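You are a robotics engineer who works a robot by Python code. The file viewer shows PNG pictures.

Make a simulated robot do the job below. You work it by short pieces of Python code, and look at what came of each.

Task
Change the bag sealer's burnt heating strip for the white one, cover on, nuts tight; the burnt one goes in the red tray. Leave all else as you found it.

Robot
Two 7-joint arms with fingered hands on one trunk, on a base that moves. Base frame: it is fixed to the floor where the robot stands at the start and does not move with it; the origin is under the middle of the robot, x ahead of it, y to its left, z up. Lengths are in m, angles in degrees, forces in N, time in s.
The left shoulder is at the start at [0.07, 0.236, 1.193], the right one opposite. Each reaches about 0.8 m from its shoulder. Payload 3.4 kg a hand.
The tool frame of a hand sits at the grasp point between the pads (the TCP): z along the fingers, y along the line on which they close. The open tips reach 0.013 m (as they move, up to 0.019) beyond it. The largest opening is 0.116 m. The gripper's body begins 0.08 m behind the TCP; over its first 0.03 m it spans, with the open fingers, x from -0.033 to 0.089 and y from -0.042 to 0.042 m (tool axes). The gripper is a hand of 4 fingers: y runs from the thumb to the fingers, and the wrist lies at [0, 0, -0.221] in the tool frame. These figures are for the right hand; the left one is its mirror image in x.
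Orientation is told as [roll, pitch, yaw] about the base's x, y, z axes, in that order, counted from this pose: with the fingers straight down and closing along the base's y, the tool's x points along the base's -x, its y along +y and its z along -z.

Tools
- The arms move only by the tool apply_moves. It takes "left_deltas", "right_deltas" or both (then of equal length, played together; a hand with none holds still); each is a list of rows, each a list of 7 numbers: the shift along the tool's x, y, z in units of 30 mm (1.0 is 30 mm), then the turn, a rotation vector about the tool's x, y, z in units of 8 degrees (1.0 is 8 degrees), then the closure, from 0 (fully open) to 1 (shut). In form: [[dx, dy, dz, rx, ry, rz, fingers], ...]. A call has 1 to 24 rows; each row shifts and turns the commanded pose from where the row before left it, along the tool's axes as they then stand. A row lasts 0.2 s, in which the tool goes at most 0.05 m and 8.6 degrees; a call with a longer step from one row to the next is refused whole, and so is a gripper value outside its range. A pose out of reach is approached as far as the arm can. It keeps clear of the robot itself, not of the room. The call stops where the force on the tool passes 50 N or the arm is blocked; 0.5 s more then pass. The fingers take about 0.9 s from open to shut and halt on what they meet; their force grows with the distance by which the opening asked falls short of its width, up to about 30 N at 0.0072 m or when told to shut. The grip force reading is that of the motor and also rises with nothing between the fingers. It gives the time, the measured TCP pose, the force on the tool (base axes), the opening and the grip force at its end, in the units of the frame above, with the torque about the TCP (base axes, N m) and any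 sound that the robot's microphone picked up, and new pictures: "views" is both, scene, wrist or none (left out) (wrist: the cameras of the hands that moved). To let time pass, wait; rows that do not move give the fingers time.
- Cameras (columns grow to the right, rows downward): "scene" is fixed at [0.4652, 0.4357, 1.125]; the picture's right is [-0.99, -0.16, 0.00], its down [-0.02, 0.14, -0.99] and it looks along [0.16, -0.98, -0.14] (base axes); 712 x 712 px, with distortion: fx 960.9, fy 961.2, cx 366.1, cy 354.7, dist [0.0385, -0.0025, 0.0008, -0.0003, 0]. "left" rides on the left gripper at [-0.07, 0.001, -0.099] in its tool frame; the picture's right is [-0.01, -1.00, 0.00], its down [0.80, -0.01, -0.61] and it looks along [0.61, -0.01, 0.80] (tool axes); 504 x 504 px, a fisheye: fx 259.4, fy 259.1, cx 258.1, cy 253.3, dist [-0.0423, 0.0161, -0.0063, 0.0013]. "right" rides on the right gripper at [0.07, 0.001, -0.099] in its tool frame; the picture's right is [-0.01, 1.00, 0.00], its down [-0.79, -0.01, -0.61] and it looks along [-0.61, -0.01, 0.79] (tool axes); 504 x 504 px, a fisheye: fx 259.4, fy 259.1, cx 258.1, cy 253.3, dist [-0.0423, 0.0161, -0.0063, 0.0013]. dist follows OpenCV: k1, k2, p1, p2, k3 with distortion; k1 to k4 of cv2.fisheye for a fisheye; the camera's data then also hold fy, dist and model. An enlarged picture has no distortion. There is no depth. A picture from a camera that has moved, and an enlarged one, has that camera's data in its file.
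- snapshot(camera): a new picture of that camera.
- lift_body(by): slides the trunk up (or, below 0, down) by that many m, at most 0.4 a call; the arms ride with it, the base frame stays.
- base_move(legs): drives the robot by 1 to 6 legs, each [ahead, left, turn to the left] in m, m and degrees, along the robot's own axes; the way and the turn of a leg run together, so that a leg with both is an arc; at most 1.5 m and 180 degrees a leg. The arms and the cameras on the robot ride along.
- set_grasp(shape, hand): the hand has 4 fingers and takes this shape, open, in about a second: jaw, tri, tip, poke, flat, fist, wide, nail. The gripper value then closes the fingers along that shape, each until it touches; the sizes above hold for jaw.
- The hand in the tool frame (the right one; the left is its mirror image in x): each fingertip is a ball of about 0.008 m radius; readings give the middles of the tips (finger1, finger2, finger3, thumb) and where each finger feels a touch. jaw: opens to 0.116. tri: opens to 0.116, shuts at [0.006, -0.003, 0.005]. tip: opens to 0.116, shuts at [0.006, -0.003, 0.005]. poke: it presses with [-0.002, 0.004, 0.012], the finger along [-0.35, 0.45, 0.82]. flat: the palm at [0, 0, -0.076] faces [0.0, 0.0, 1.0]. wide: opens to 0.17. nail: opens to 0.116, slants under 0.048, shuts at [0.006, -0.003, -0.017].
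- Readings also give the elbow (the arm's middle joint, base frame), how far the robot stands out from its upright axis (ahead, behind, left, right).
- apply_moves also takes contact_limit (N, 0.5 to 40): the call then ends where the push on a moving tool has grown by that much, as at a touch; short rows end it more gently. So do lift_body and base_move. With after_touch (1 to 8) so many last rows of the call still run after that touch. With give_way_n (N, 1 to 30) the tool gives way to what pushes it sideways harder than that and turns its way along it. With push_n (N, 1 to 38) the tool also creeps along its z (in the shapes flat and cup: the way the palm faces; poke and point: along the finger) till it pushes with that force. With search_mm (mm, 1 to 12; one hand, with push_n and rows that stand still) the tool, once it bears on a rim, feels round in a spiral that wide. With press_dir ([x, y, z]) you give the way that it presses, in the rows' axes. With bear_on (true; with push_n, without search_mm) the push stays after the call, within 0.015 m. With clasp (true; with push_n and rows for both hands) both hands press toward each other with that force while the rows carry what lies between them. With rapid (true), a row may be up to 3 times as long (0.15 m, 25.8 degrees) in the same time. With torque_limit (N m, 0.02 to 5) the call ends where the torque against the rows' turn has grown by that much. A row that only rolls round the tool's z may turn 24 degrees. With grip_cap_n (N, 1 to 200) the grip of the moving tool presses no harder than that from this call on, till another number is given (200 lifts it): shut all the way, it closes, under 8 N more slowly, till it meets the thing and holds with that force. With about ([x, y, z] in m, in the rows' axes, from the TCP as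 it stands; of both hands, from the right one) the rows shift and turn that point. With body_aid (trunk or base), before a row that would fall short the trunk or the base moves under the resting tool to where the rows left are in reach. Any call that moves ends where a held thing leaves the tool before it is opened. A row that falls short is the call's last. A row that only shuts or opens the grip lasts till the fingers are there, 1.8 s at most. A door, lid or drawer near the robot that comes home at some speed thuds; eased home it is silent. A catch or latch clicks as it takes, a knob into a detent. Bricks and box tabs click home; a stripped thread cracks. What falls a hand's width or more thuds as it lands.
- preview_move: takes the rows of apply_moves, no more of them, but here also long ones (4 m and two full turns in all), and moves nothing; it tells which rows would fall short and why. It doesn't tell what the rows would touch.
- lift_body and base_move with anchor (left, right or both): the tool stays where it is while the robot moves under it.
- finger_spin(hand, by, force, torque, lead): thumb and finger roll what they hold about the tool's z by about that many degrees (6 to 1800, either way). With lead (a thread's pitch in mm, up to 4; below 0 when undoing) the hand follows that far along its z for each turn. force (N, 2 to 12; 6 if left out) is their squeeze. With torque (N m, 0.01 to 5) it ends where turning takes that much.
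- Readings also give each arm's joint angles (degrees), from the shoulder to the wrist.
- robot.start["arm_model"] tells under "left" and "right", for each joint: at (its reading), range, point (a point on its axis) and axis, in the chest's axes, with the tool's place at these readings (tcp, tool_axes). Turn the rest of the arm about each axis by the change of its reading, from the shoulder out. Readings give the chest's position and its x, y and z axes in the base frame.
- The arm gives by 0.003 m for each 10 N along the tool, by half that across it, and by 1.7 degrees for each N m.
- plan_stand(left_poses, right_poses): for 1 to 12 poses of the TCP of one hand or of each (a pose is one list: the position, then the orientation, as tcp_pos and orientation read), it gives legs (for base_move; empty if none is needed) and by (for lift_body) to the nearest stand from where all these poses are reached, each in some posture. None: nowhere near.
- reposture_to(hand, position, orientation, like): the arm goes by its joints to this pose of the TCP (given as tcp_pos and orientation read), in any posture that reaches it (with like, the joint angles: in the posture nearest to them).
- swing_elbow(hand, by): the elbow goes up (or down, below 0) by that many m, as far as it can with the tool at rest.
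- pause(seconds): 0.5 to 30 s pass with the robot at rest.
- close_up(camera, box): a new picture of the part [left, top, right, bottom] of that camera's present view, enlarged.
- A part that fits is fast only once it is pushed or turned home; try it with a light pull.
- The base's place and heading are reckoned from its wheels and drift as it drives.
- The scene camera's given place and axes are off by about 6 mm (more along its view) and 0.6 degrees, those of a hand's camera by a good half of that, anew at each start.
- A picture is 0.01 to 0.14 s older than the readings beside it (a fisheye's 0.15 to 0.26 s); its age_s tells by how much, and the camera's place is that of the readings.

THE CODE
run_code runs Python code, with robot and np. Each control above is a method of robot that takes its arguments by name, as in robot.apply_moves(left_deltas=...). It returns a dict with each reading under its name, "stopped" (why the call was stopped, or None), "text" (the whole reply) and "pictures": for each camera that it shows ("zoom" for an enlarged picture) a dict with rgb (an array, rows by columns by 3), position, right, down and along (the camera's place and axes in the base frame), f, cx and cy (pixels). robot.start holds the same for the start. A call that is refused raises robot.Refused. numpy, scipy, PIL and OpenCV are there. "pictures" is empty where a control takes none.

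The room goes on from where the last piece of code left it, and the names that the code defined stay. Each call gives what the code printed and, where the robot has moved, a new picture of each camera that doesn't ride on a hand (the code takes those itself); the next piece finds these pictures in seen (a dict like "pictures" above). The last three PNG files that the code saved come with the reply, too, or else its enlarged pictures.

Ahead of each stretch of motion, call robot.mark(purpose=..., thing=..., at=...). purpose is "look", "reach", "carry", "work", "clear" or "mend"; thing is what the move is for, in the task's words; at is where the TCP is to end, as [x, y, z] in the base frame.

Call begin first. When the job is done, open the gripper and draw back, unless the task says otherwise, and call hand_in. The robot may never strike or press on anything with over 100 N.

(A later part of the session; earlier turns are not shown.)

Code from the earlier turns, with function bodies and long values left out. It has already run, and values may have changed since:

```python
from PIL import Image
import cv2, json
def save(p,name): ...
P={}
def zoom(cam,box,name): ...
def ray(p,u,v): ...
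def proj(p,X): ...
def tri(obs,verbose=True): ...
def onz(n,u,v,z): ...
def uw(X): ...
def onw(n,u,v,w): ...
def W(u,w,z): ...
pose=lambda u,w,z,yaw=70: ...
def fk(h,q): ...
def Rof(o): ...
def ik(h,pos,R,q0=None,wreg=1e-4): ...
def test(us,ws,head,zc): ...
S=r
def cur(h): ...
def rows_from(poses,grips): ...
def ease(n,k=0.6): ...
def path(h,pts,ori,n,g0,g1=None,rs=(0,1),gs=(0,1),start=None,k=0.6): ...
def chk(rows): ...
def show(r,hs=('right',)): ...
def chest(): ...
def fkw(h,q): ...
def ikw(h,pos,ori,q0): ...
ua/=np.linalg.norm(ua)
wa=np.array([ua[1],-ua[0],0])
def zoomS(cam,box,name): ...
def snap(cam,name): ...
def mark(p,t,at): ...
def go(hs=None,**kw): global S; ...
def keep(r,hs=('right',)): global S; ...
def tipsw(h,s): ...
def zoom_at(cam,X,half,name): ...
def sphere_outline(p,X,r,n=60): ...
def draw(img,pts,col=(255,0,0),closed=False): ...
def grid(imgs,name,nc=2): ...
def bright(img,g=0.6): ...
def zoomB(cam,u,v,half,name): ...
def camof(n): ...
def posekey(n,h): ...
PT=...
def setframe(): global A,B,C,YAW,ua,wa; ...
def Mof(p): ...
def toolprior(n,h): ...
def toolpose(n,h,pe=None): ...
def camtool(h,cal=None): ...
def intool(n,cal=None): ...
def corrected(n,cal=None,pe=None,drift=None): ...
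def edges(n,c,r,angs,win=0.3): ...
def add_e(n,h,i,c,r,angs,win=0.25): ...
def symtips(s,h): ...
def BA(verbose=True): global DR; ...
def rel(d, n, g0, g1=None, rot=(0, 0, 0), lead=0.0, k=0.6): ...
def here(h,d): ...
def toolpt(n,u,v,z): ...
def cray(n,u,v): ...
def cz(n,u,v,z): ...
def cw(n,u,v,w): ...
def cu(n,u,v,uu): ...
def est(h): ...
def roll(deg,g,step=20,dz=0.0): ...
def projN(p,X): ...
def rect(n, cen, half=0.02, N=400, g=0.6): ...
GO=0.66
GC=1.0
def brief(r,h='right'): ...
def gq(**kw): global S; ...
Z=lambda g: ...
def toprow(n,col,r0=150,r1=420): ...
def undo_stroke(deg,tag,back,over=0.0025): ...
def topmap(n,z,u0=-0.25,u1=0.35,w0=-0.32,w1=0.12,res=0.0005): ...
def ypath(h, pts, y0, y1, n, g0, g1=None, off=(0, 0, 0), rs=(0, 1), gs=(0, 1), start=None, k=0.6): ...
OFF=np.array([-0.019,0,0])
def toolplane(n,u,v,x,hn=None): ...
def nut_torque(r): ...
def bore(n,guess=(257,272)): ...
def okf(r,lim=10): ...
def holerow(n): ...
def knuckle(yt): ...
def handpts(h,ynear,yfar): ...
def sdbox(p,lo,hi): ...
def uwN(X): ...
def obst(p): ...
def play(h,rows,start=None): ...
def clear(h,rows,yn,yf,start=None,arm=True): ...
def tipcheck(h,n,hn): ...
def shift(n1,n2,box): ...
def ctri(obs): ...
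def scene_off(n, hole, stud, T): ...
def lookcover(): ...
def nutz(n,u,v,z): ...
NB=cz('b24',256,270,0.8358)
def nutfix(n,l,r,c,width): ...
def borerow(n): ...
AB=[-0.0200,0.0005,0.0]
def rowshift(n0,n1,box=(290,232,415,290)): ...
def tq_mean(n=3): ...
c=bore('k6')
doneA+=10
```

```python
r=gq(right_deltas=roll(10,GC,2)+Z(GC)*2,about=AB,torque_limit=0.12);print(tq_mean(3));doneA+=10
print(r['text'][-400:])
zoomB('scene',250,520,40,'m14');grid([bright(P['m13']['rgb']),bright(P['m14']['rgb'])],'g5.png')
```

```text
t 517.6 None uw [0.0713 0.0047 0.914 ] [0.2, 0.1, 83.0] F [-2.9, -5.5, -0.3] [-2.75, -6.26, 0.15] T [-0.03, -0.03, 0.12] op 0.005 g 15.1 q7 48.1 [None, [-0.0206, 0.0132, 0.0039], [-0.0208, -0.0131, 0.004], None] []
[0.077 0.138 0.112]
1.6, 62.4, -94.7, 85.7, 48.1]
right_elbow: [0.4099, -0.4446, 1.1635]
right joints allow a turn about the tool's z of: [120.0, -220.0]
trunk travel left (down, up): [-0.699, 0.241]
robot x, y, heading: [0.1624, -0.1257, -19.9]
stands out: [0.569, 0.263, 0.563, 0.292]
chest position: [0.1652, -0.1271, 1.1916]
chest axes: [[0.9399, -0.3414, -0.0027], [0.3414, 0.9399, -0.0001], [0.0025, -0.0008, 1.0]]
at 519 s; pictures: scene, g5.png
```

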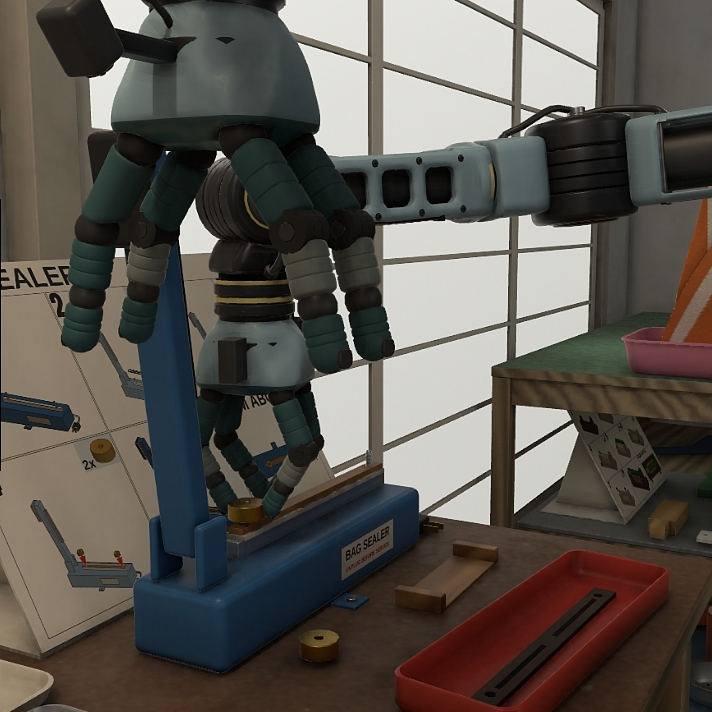

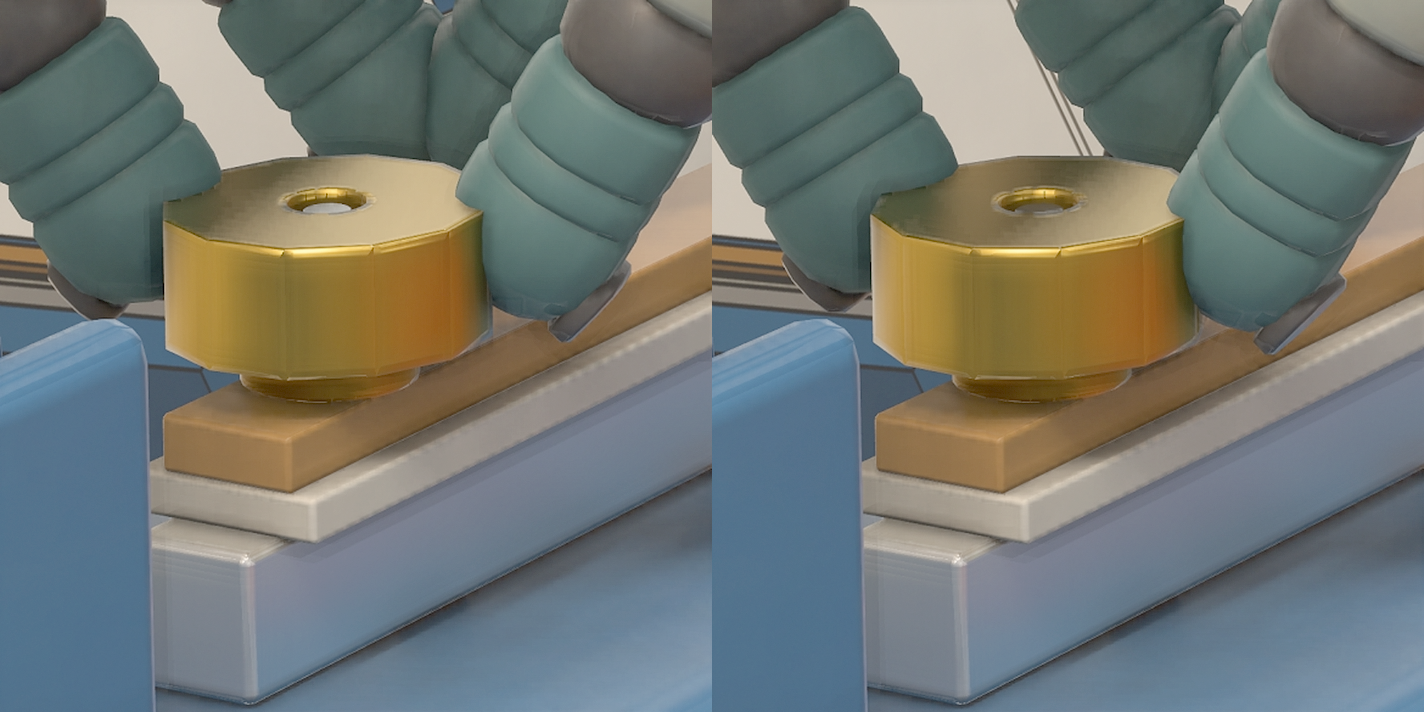

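```python
rows=roll(16,GC,2.7)
for q in rows[:2]: q[0]=0.0005/0.03;q[1]=0.00015/0.03
r=gq(right_deltas=rows+Z(GC)*2,about=AB,torque_limit=0.12);print(tq_mean(3));doneA+=16
zoomB('scene',250,520,40,'m15');zoomB('right',250,260,60,'k10');grid([bright(P['m14']['rgb']),bright(P['m15']['rgb'])],'g5.png');grid([P['k9']['rgb'],P['k10']['rgb']],'g6.png')
```

```text
t 520.3 None uw [ 0.0704 -0.0013  0.913 ] [0.2, 0.0, 67.4] F [-5.1, -5.9, -1.2] [-4.86, -5.91, -0.9] T [-0.06, 0.04, 0.23] op 0.0048 g 15.3 q7 65.2 [None, [-0.0211, 0.0126, 0.0039], [-0.0204, -0.0118, 0.0045], None] []
[0.182 0.17  0.154]
at 521 s; pictures: scene, g5.png, g6.png
```

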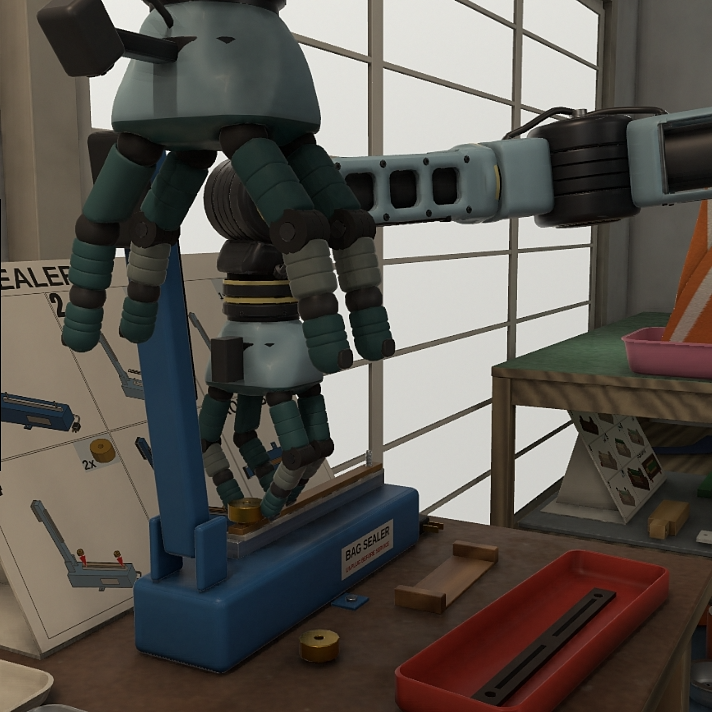

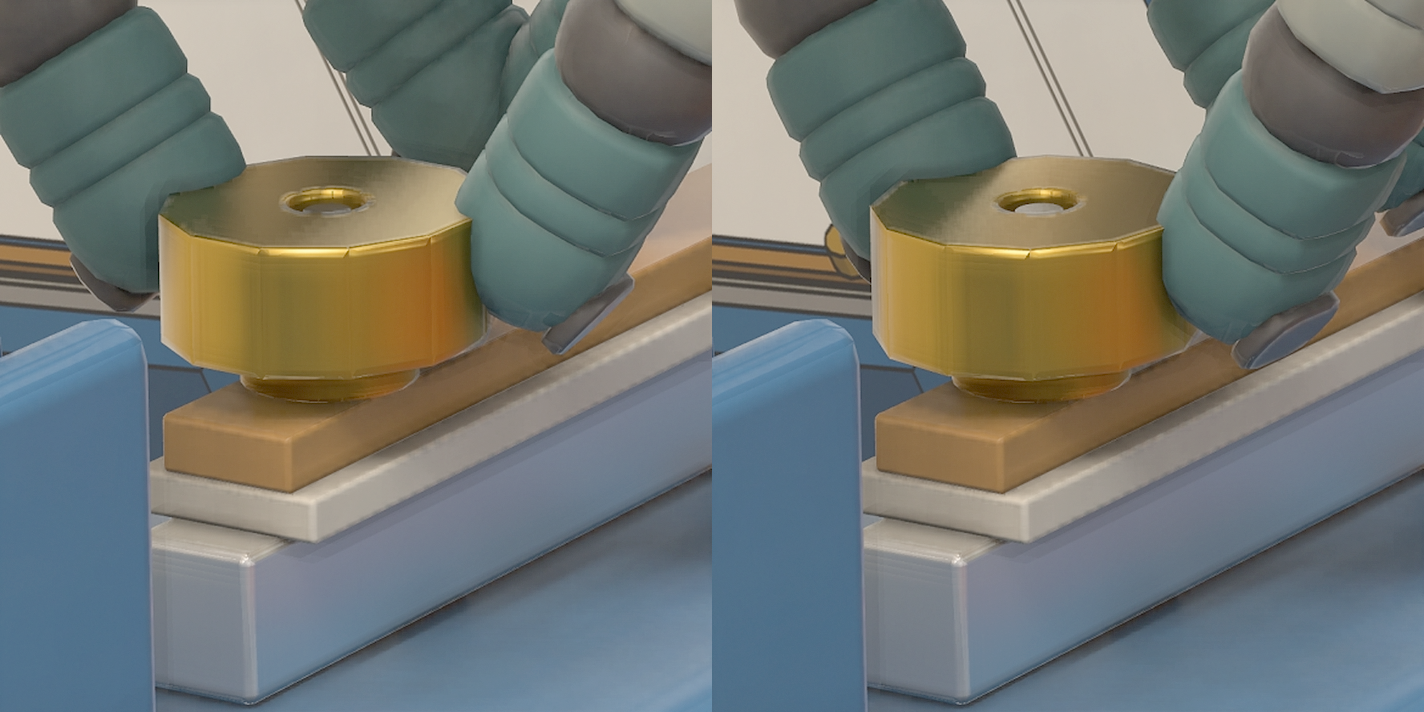

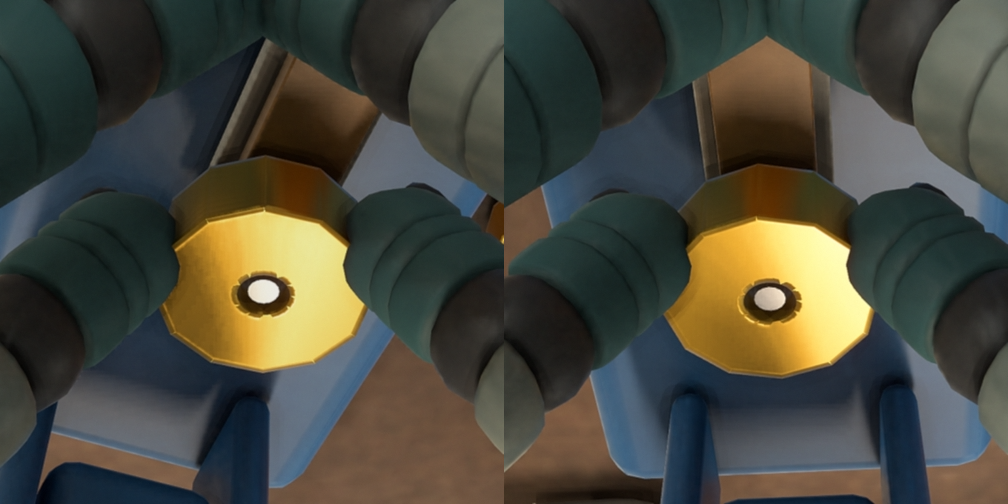

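```python
mark('clear','near nut',W(0.075,-0.005,0.94))
gq(right_deltas=Z(0.85)+Z(GO)+Z(GO))
zoomB('scene',250,520,40,'m16');grid([bright(P['m15']['rgb']),bright(P['m16']['rgb'])],'g5.png')
y0=S['right_orientation'][2]
tB_=NB.copy();tB_[2]=0.858
rows=ypath('right',[W(0.092,0,0.935),W(0.1,-0.055,0.935),np.r_[NB[:2],0.895],tB_],y0,-5,15,GO,off=OFF,rs=(0.12,0.85))+Z(GO)*2
print(chk(rows),clear('right',rows,0.028,0.028))
```

```text
t 523.9 None uw [ 0.0703 -0.0011  0.913 ] [0.4, 0.1, 67.6] F [-0.2, -0.3, -0.1] [-0.92, -1.19, 0.32] T [0.0, 0.01, 0.01] op 0.0389 g 0.0 q7 65.0 None []
(17, np.float64(0.02081265494141634), np.float64(8.603184989193917)) {'lever': (0.033, 17), 'ears': (0.036, 15), 'body': (0.0223, 0), 'tray': (0.0184, 17), 'white': (0.0205, 17), 'parkB': (0.0122, 15), 'studs': (0.0115, 5), 'other': (0.1058, 11)}
at 524 s; pictures: scene, g5.png
```

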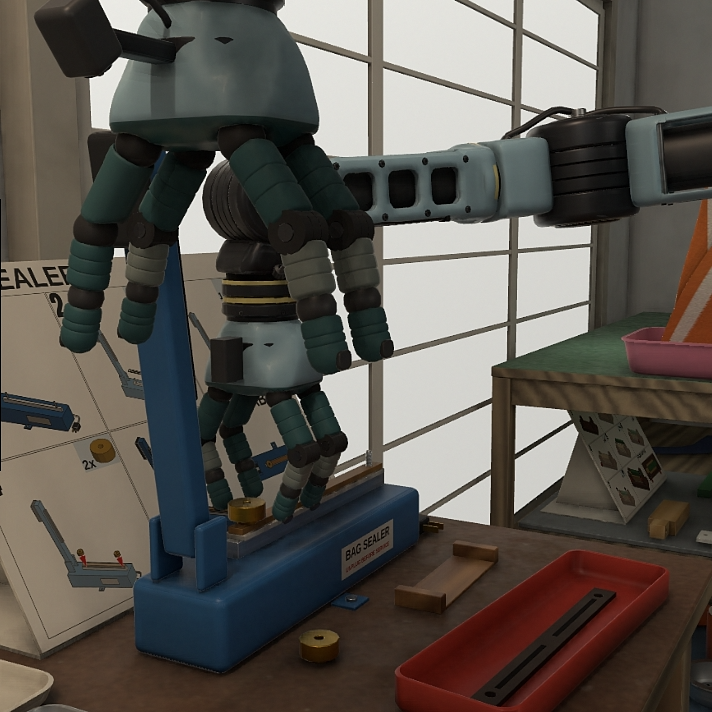

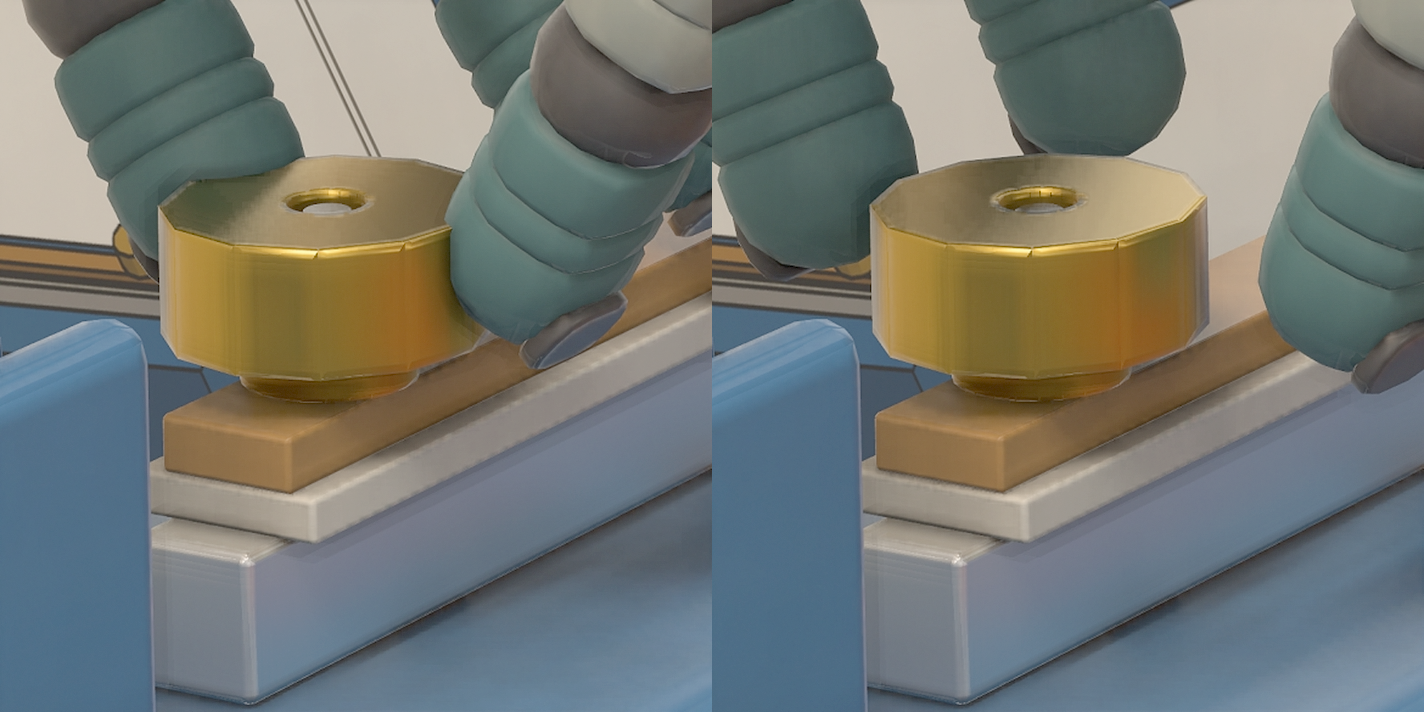

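```python
rows=ypath('right',[W(0.091,-0.001,0.94),W(0.1,-0.06,0.94),np.r_[NB[:2],0.895],tB_],y0,-5,16,GO,off=OFF,rs=(0.12,0.87))+Z(GO)*2
print(chk(rows),clear('right',rows,0.028,0.028))
mark('reach','far nut',np.r_[NB[:2],0.836]-Rof([0,0,-5])@OFF)
gq(right_deltas=rows)
zoomS('right',[190,170,310,290],'b36')
```

```text
(18, np.float64(0.02036734426750723), np.float64(7.829954274091635)) {'lever': (0.033, 18), 'ears': (0.036, 16), 'body': (0.0223, 0), 'tray': (0.0184, 18), 'white': (0.0205, 18), 'parkB': (0.0122, 16), 'studs': (0.0155, 0), 'other': (0.1061, 12)}
t 527.6 None uw [ 0.1242 -0.0958  0.8579] [-0.1, -0.6, -5.8] F [0.0, 0.0, -0.2] [0.01, 0.18, 0.18] T [0.01, 0.03, -0.02] op 0.039 g 0.1 q7 157.1 None []
at 528 s; pictures: scene, b36.png
```

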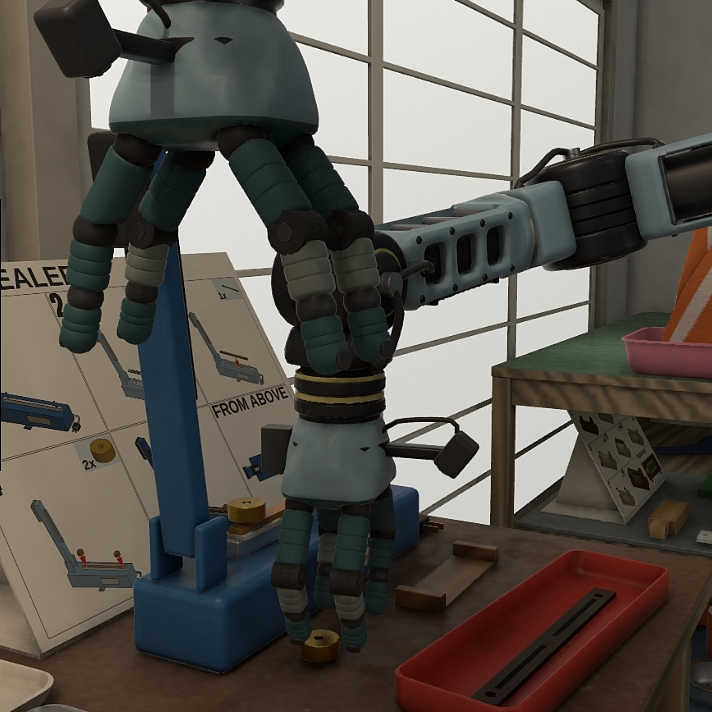

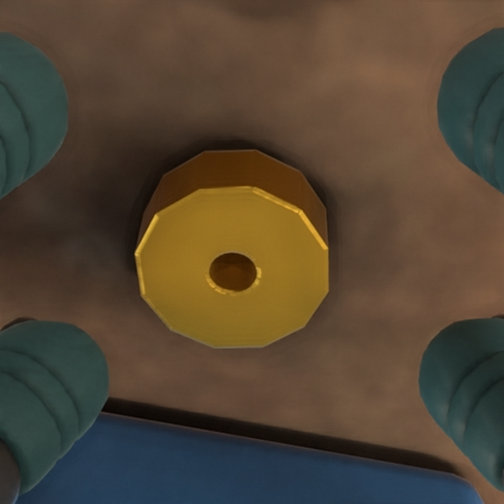

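```python
tp,R=toolpose('b36','right');print(tp,R.T@(np.r_[NB[:2],0.8362]-tp),nutfix('b36',(137,272),(329,272),(232,272),0.02705))
zz=0.0218;nb=toolpt('b36',232,272,zz);print(nb)
target=tp+R@nb+[0,0,0.0007]
rows=ypath('right',[target+[0,0,0.012],target],-5.8,-5.5,6,GO,off=OFF,start=(tp,R))+Z(GO)*2
gq(right_deltas=rows,contact_limit=2.5)
zoomS('right',[190,200,310,320],'b37');print(bore('b37'))
```

```text
[ 0.5821 -0.1849  0.8578] [-0.015  -0.0048  0.0217] [-0.0141 -0.0044  0.0225]
[-0.0136 -0.0043  0.0218]
t 529.4 None uw [ 0.1175 -0.1008  0.8385] [0.1, 0.2, -5.2] F [-0.2, 1.2, -1.7] [-0.16, 0.04, -0.09] T [0.01, 0.0, 0.03] op 0.039 g 0.0 q7 156.0 None []
[263.5 265. ]
at 529 s; pictures: scene, b37.png
```

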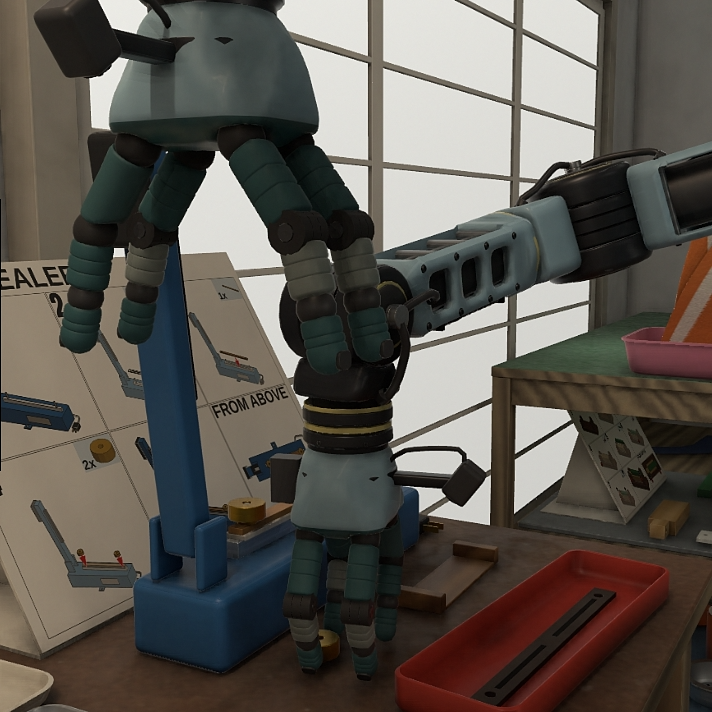

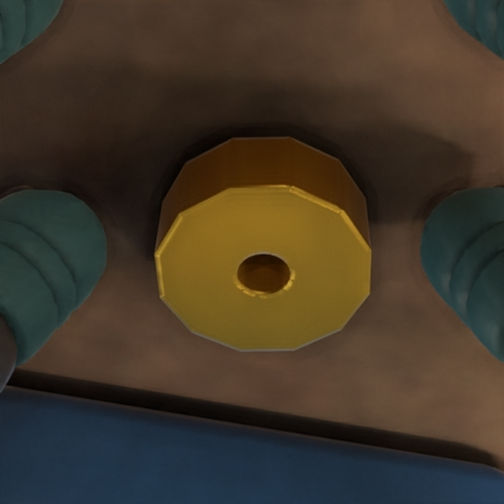

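```python
gq(right_deltas=rel([-0.0008,0.0005,0.001],2,GO,0.7)+Z(GC),grip_cap_n=15)
zoomB('right',250,260,60,'b38');c=bore('b38');print(c);save(P['b38'],'g3.png')
t=S.get('right_touch')
if t and t[1] is not None and t[2] is not None:
    NO=np.array([-0.0198,0.0005,0.0005])
    rows=ypath('right',[np.r_[NB[:2],0.875],W(0.08,-0.085,0.92),W(-0.05,-0.035,0.942),W(-0.0952,0,0.932)],-5.2,150,21,GC,off=NO,rs=(0.2,1.0))+Z(GC)*3
    print(chk(rows),clear('right',rows,0.004,0.02))
    mark('carry','far nut',W(-0.0952,0,0.916)-Rof([0,0,150])@NO)
    gq(right_deltas=rows,rapid=True)
    zoomB('right',250,245,60,'b39');zoomB('scene',368,447,30,'c51');save(P['b39'],'g.png');Image.fromarray(bright(P['c51']['rgb'])).save('g2.png')
```

```text
t 535.0 None uw [ 0.1184 -0.1005  0.8357] [0.1, 0.2, -5.2] F [-0.6, 1.1, 0.0] None T [0.01, -0.01, -0.04] op 0.0057 g 15.4 q7 156.0 [None, [-0.0181, 0.0137, 0.004], [-0.019, -0.0138, 0.0049], None] []
[259.  270.5]
(24, np.float64(0.021957560806214898), np.float64(12.00212532280841)) {'lever': (0.0331, 2), 'ears': (0.0251, 0), 'body': (0.0174, 0), 'tray': (0.0191, 0), 'white': (0.0258, 0), 'parkB': (-0.006, 0), 'studs': (0.0137, 20), 'other': (0.1105, 5)}
t 539.9 None uw [-0.0998  0.0195  0.9342] [-0.4, 0.0, 149.7] F [-0.3, -0.7, -0.5] [0.53, -0.04, -0.82] T [0.02, 0.02, -0.02] op 0.0057 g 15.0 q7 -28.2 [None, [-0.0177, 0.0134, 0.0041], [-0.0181, -0.013, 0.0039], None] []
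at 540 s; pictures: scene, g3.png, g.png, g2.png
```

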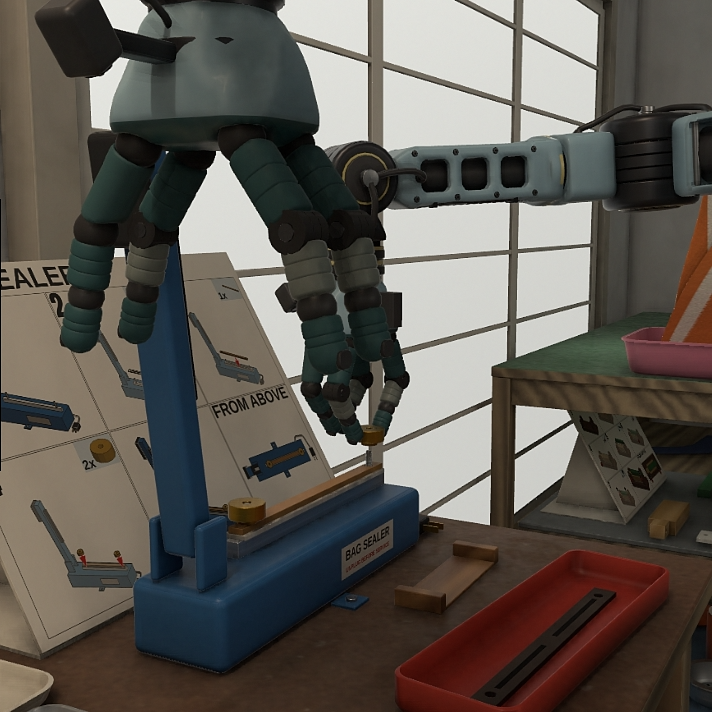

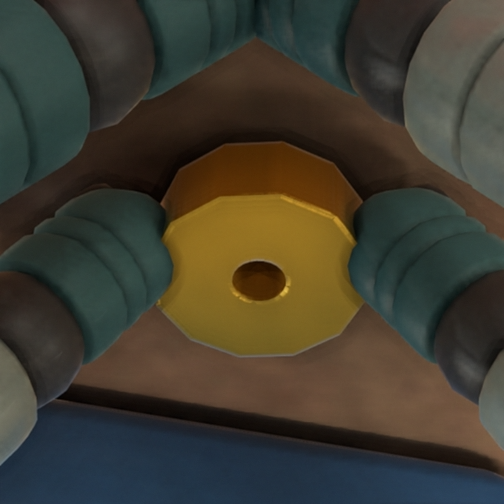

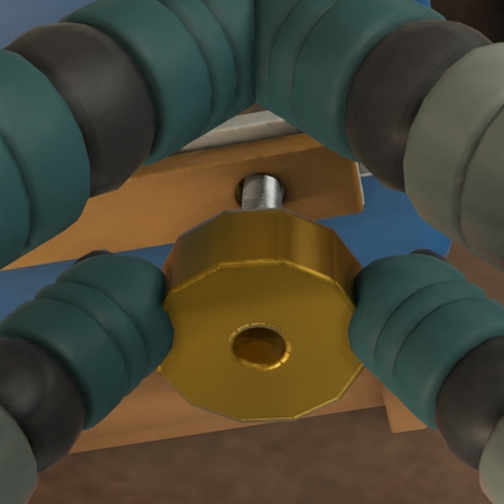

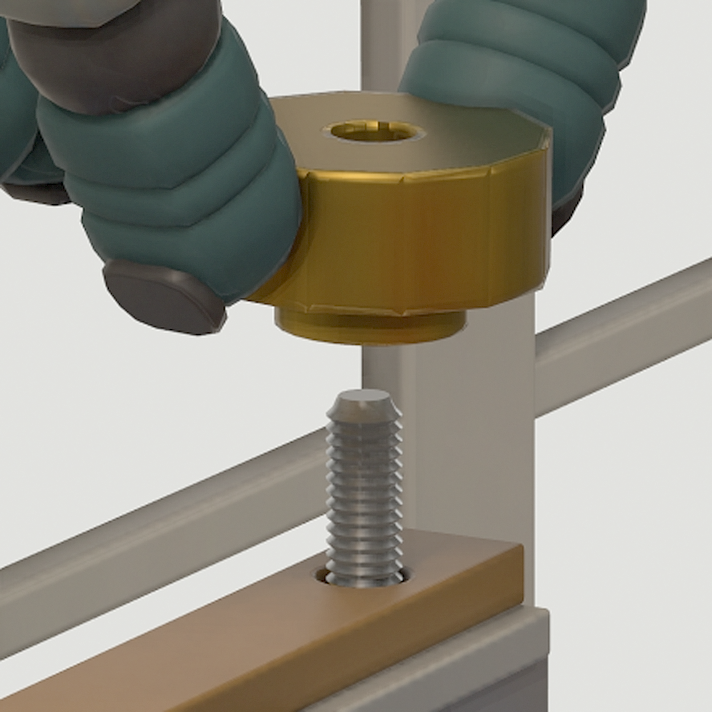

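```python
o=scene_off('c51',(375,131),(364,396),PT['tB']);o2=scene_off('c51',(371,320),(364,396),PT['tB']);print(o,o2)
nt=toolpt('b39',260,346,0.0);st=toolpt('b39',262,194,o[2]+0.014);print(nt,st)
tp,R=toolpose('b39','right');n3=o[0][0]*ua+o[0][1]*wa;nT=(R.T@n3)[:2]
M=np.array([[1/0.0009,0],[0,1/0.0003],nT/0.0002]);y=np.array([(nt-st)[0]/0.0009,(nt-st)[1]/0.0003,(0.3*o[1]+0.7*o2[1])/0.0002])
sol=np.linalg.lstsq(M,y,rcond=None)[0];print(nT,'nut-stud in tool',sol,M@sol-y)
if np.abs(sol).max()<0.002:
    rows=[[-sol[0]/2/0.03,-sol[1]/2/0.03,0.0015/0.03,0,0,0,GC]]*2+[[0,0,0.0015/0.03,0,0,0,GC]]*10
    gq(right_deltas=[[float(x) for x in q] for q in rows],contact_limit=2.5)
    zoomB('right',250,260,60,'b40');zoomB('scene',368,455,30,'c52');save(P['b40'],'g.png');Image.fromarray(bright(P['c52']['rgb'])).save('g2.png')
```

```text
(array([0.4756, 0.8797]), np.float64(-0.0008497661914434042), np.float64(0.020888056406466515)) (array([0.4756, 0.8797]), np.float64(-0.000540930648789807), np.float64(0.006004702707212539))
[-0.0204  0.0001  0.    ] [-0.0199 -0.0005  0.0349]
[ 0.7765 -0.6301] nut-stud in tool [-0.0004  0.0006] [ 0.0852 -0.0231 -0.0244]
t 543.2 stopped in row 12 (right hand): the force on the tool changed by as much as was asked; the commanded pose now lies on the row's line, as far along as the tool got uw [-0.0993  0.02    0.9172] [-0.4, 0.0, 149.7] F [-0.8, -0.2, 0.1] None T [0.01, -0.02, 0.0] op 0.0057 g 15.2 q7 -28.5 [None, [-0.0183, 0.0135, 0.0044], [-0.0189, -0.0126, 0.0044], None] []
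at 543 s; pictures: scene, g.png, g2.png
```

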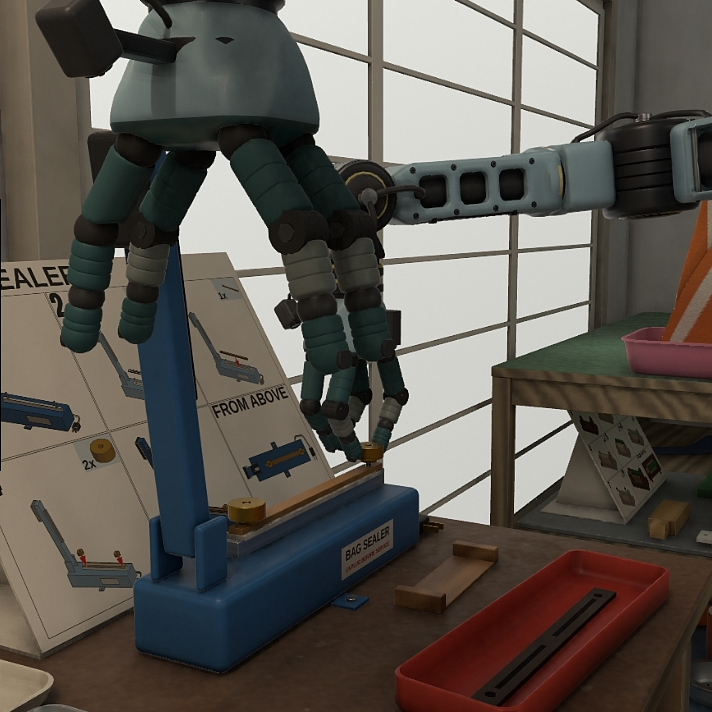

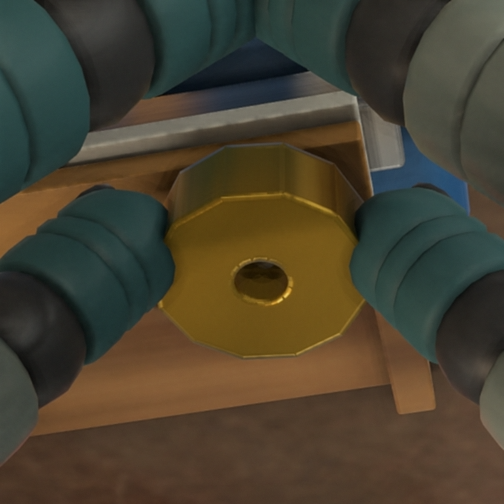

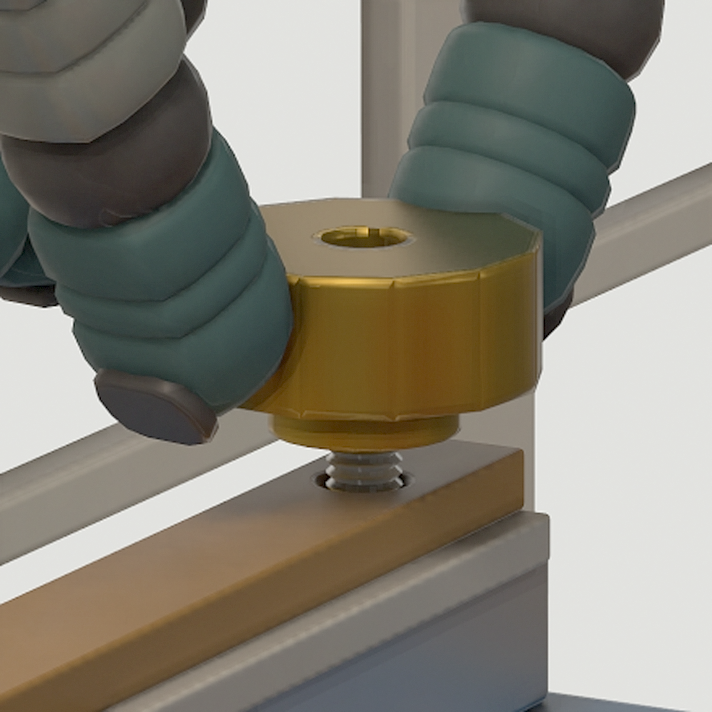

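```python
AB=[-0.0200,0.0002,0.0]
mark('work','far nut',W(-0.0952,0,0.912)-Rof([0,0,50])@OFF)
r=gq(right_deltas=roll(178,GC,15,dz=0.0014),about=AB,rapid=True);doneB=178;print('   Tz',round(nut_torque(r),3))
zoomB('scene',368,455,30,'n0');ims=[cv2.resize(bright(P['n0']['rgb']),(504,504))]
dz=-0.0005
for i in range(1,3):
    if not okf(r): print('check');break
    r=gq(right_deltas=Z(GO)+roll(-290,GO,23,dz=dz)+Z(GO),about=AB,rapid=True)
    zoomB('right',250,260,60,'k6');c=bore('k6');print('   bore',c)
    if not okf(r,4) or c is None or abs(c[0]-258)>20 or abs(c[1]-275)>22: print('check');break
    r=gq(right_deltas=Z(GC)+roll(290,GC,18,dz=0.0012),about=AB,rapid=True);doneB+=290;print('   Tz',round(nut_torque(r),3))
    zoomB('scene',368,455,30,f'n{i}');ims+=[cv2.resize(bright(P[f'n{i}']['rgb']),(504,504))];dz=-0.0004
print(doneB);grid(ims,'g7.png',len(ims));save(P['k6'],'g8.png')
```

```text
t 546.2 None uw [-0.0922 -0.0207  0.9171] [-0.1, 0.2, -28.3] F [-1.6, 2.0, 1.3] None T [-0.03, -0.01, 0.09] op 0.0057 g 14.7 q7 156.8 [None, [-0.0175, 0.0132, 0.0043], [-0.0186, -0.0128, 0.0033], None] []
   Tz 0.069
t 550.4 None uw [-0.0763 -0.0046  0.9149] [0.3, 0.0, -98.2] F [-0.6, 0.1, 1.1] None T [-0.01, -0.02, 0.02] op 0.0403 g 0.1 q7 -133.9 None []
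   bore [263.5 272. ]
t 559.5 None uw [-0.0924 -0.0224  0.915 ] [0.0, 0.0, -28.4] F [-7.0, 4.1, -1.9] None T [0.02, 0.06, 0.05] op 0.005 g 14.9 q7 156.7 [None, [-0.0207, 0.0144, 0.0041], [-0.0196, -0.0134, 0.0043], None] []
   Tz 0.043
t 565.0 None uw [-0.0768 -0.0038  0.9145] [0.3, -0.1, -98.2] F [-0.4, 0.3, -0.2] None T [-0.04, -0.01, 0.02] op 0.0395 g 0.1 q7 -134.2 None []
   bore [255.5 273. ]
t 574.1 None uw [-0.0935 -0.0207  0.912 ] [0.1, 0.2, -28.2] F [0.4, 0.1, -0.6] None T [0.0, 0.01, 0.05] op 0.0075 g 14.8 q7 156.3 [None, [-0.019, 0.013, 0.0033], [-0.0176, -0.0135, 0.0041], None] []
   Tz 0.045
758
at 574 s; pictures: scene, g7.png, g8.png
```

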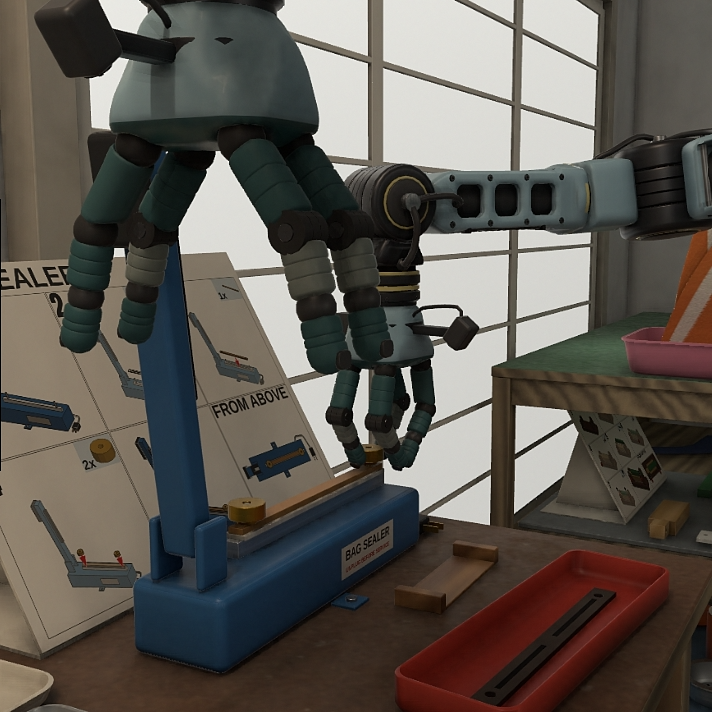

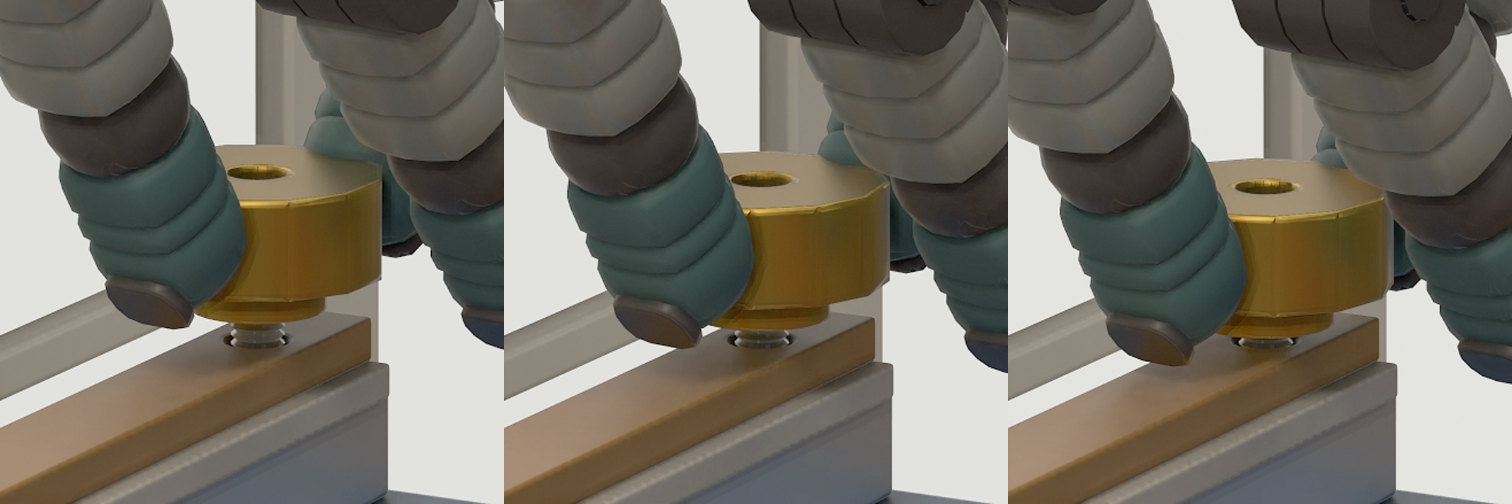

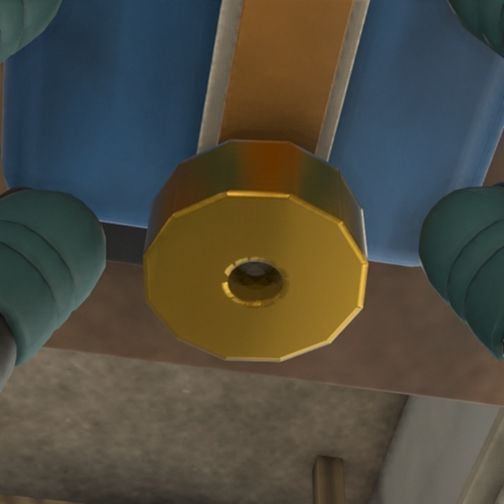

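```python
ims=[];dz=-0.0014
for i in range(3,5):
    r=gq(right_deltas=Z(GO)+roll(-290,GO,23,dz=dz)+Z(GO),about=AB,rapid=True)
    zoomB('right',250,260,60,'k6');c=bore('k6');print('   bore',c)
    if not okf(r,4) or c is None or abs(c[0]-258)>20 or abs(c[1]-275)>22: print('check');break
    r=gq(right_deltas=Z(GC)+roll(290,GC,18,dz=0.0008),about=AB,rapid=True);doneB+=290;print('   Tz',round(nut_torque(r),3))
    zoomB('scene',368,455,30,f'n{i}');ims+=[bright(P[f'n{i}']['rgb'])];dz=0.0
    if not okf(r): print('check');break
print(doneB);grid(ims,'g7.png',len(ims));save(P['k6'],'g8.png')
```

```text
t 580.4 None uw [-0.0767 -0.0023  0.9131] [0.2, 0.0, -98.2] F [0.6, 0.4, 0.6] None T [0.01, -0.01, 0.01] op 0.0398 g 0.2 q7 -134.0 None []
   bore [258.5 268. ]
t 589.5 None uw [-0.092  -0.0204  0.9141] [-0.2, 0.1, -28.3] F [-1.3, 2.0, -1.4] None T [0.05, 0.03, 0.05] op 0.0085 g 14.9 q7 156.2 [None, [-0.0186, 0.0134, 0.0037], [-0.0186, -0.0132, 0.0037], None] []
   Tz 0.027
t 594.2 None uw [-0.0766 -0.0033  0.9149] [0.0, 0.3, -98.4] F [-0.3, 0.4, -0.2] None T [0.01, -0.03, 0.02] op 0.0394 g 0.0 q7 -134.5 None []
   bore [254. 261.]
t 603.4 None uw [-0.0917 -0.022   0.9128] [0.0, 0.2, -28.2] F [-4.5, 4.3, -2.0] None T [0.04, -0.01, 0.01] op 0.0051 g 14.7 q7 156.2 [None, [-0.0199, 0.013, 0.0054], [-0.0211, -0.0142, 0.004], None] []
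   Tz -0.024
1338
at 603 s; pictures: scene, g7.png, g8.png
```

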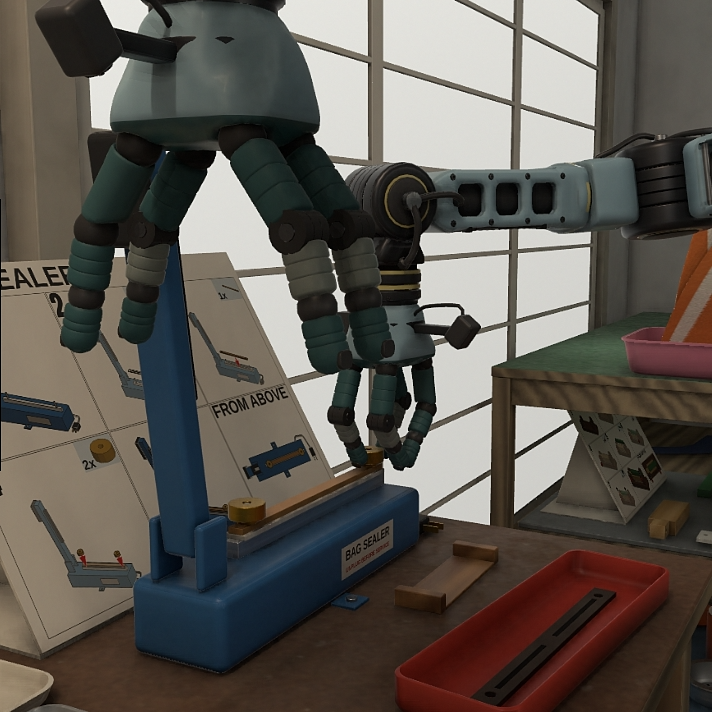

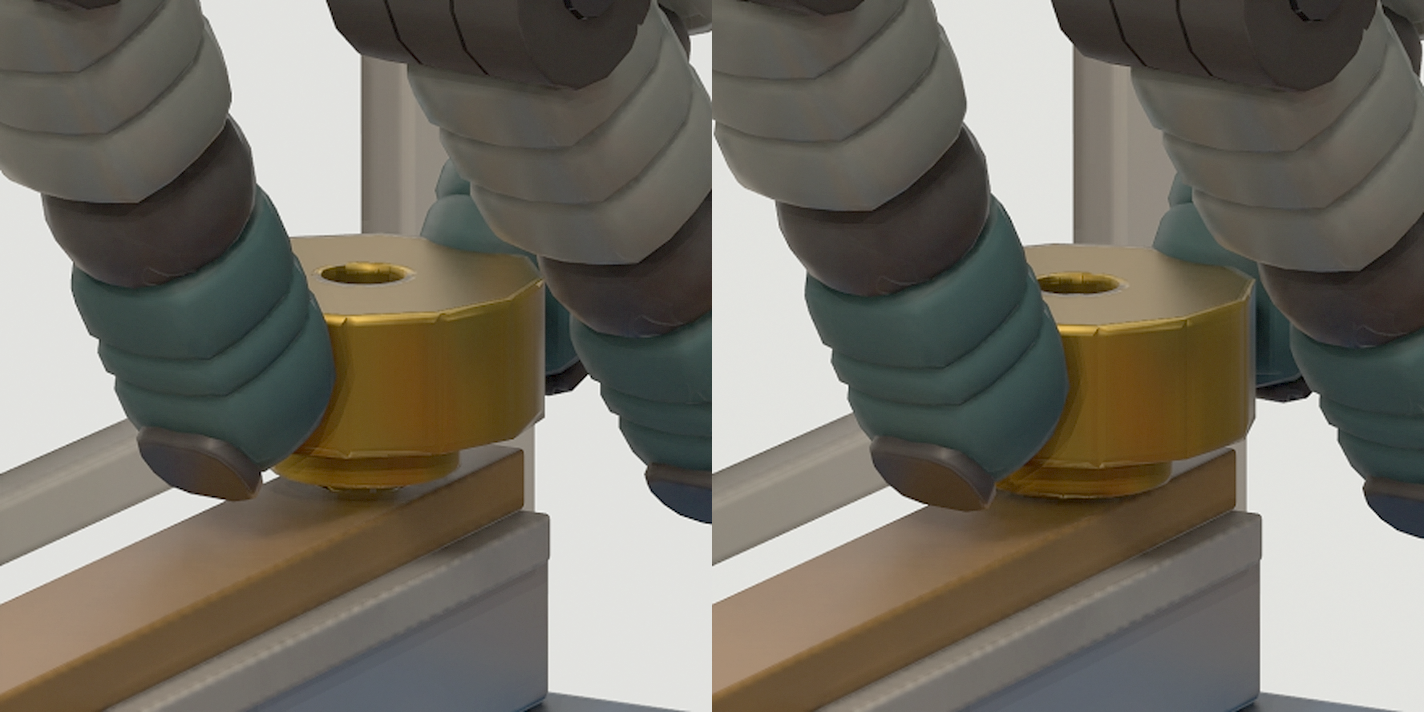

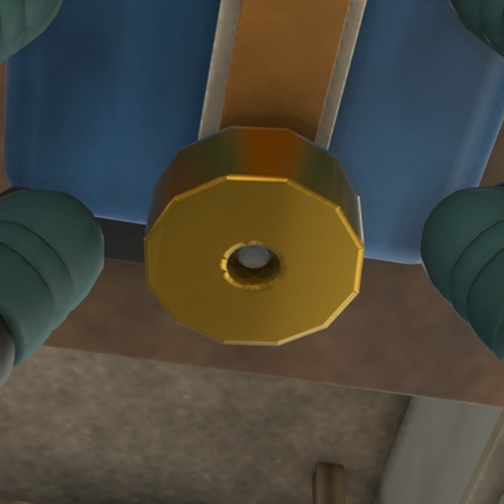

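```python
r=gq(right_deltas=Z(GO)+roll(-290,GO,23,dz=0.001)+Z(GO),about=AB,rapid=True)
zoomB('right',250,260,60,'k6');c=bore('k6');print('   bore',c)
if okf(r,4) and c is not None and abs(c[0]-258)<20 and abs(c[1]-275)<22:
    gq(right_deltas=Z(GC))
    r=gq(right_deltas=roll(150,GC,8.4,dz=0.0004)+Z(GC)*2,about=AB,torque_limit=0.2);doneB+=150;print(tq_mean(2))
    zoomB('scene',370,470,40,'n5');zoomB('right',250,260,60,'k11');grid([bright(P['z8']['rgb']),bright(P['n5']['rgb'])],'g7.png');grid([P['k6']['rgb'],P['k11']['rgb']],'g8.png')
```

```text
t 608.4 None uw [-0.0762 -0.0023  0.9117] [0.1, 0.3, -98.0] F [0.2, -1.2, 0.0] None T [0.0, 0.01, 0.01] op 0.0397 g 0.1 q7 -134.6 None []
   bore [259. 281.]
t 613.6 None uw [-0.0764 -0.0024  0.9113] [0.1, 0.3, -98.0] F [-0.5, 0.2, -1.0] [0.2, -0.11, -0.55] T [-0.01, 0.0, -0.01] op 0.006 g 15.1 q7 -134.5 [None, [-0.0184, 0.0113, 0.0036], [-0.0182, -0.0137, 0.0038], None] []
t 617.9 None uw [-0.1101  0.0122  0.9122] [-0.1, 0.1, 111.7] F [-2.3, 0.8, -2.0] [-4.13, 0.68, -1.99] T [-0.04, -0.02, 0.12] op 0.0054 g 14.6 q7 9.7 [None, [-0.0191, 0.0128, 0.0051], [-0.0182, -0.0126, 0.0036], None] []
[0.049 0.056]
at 618 s; pictures: scene, g7.png, g8.png
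```

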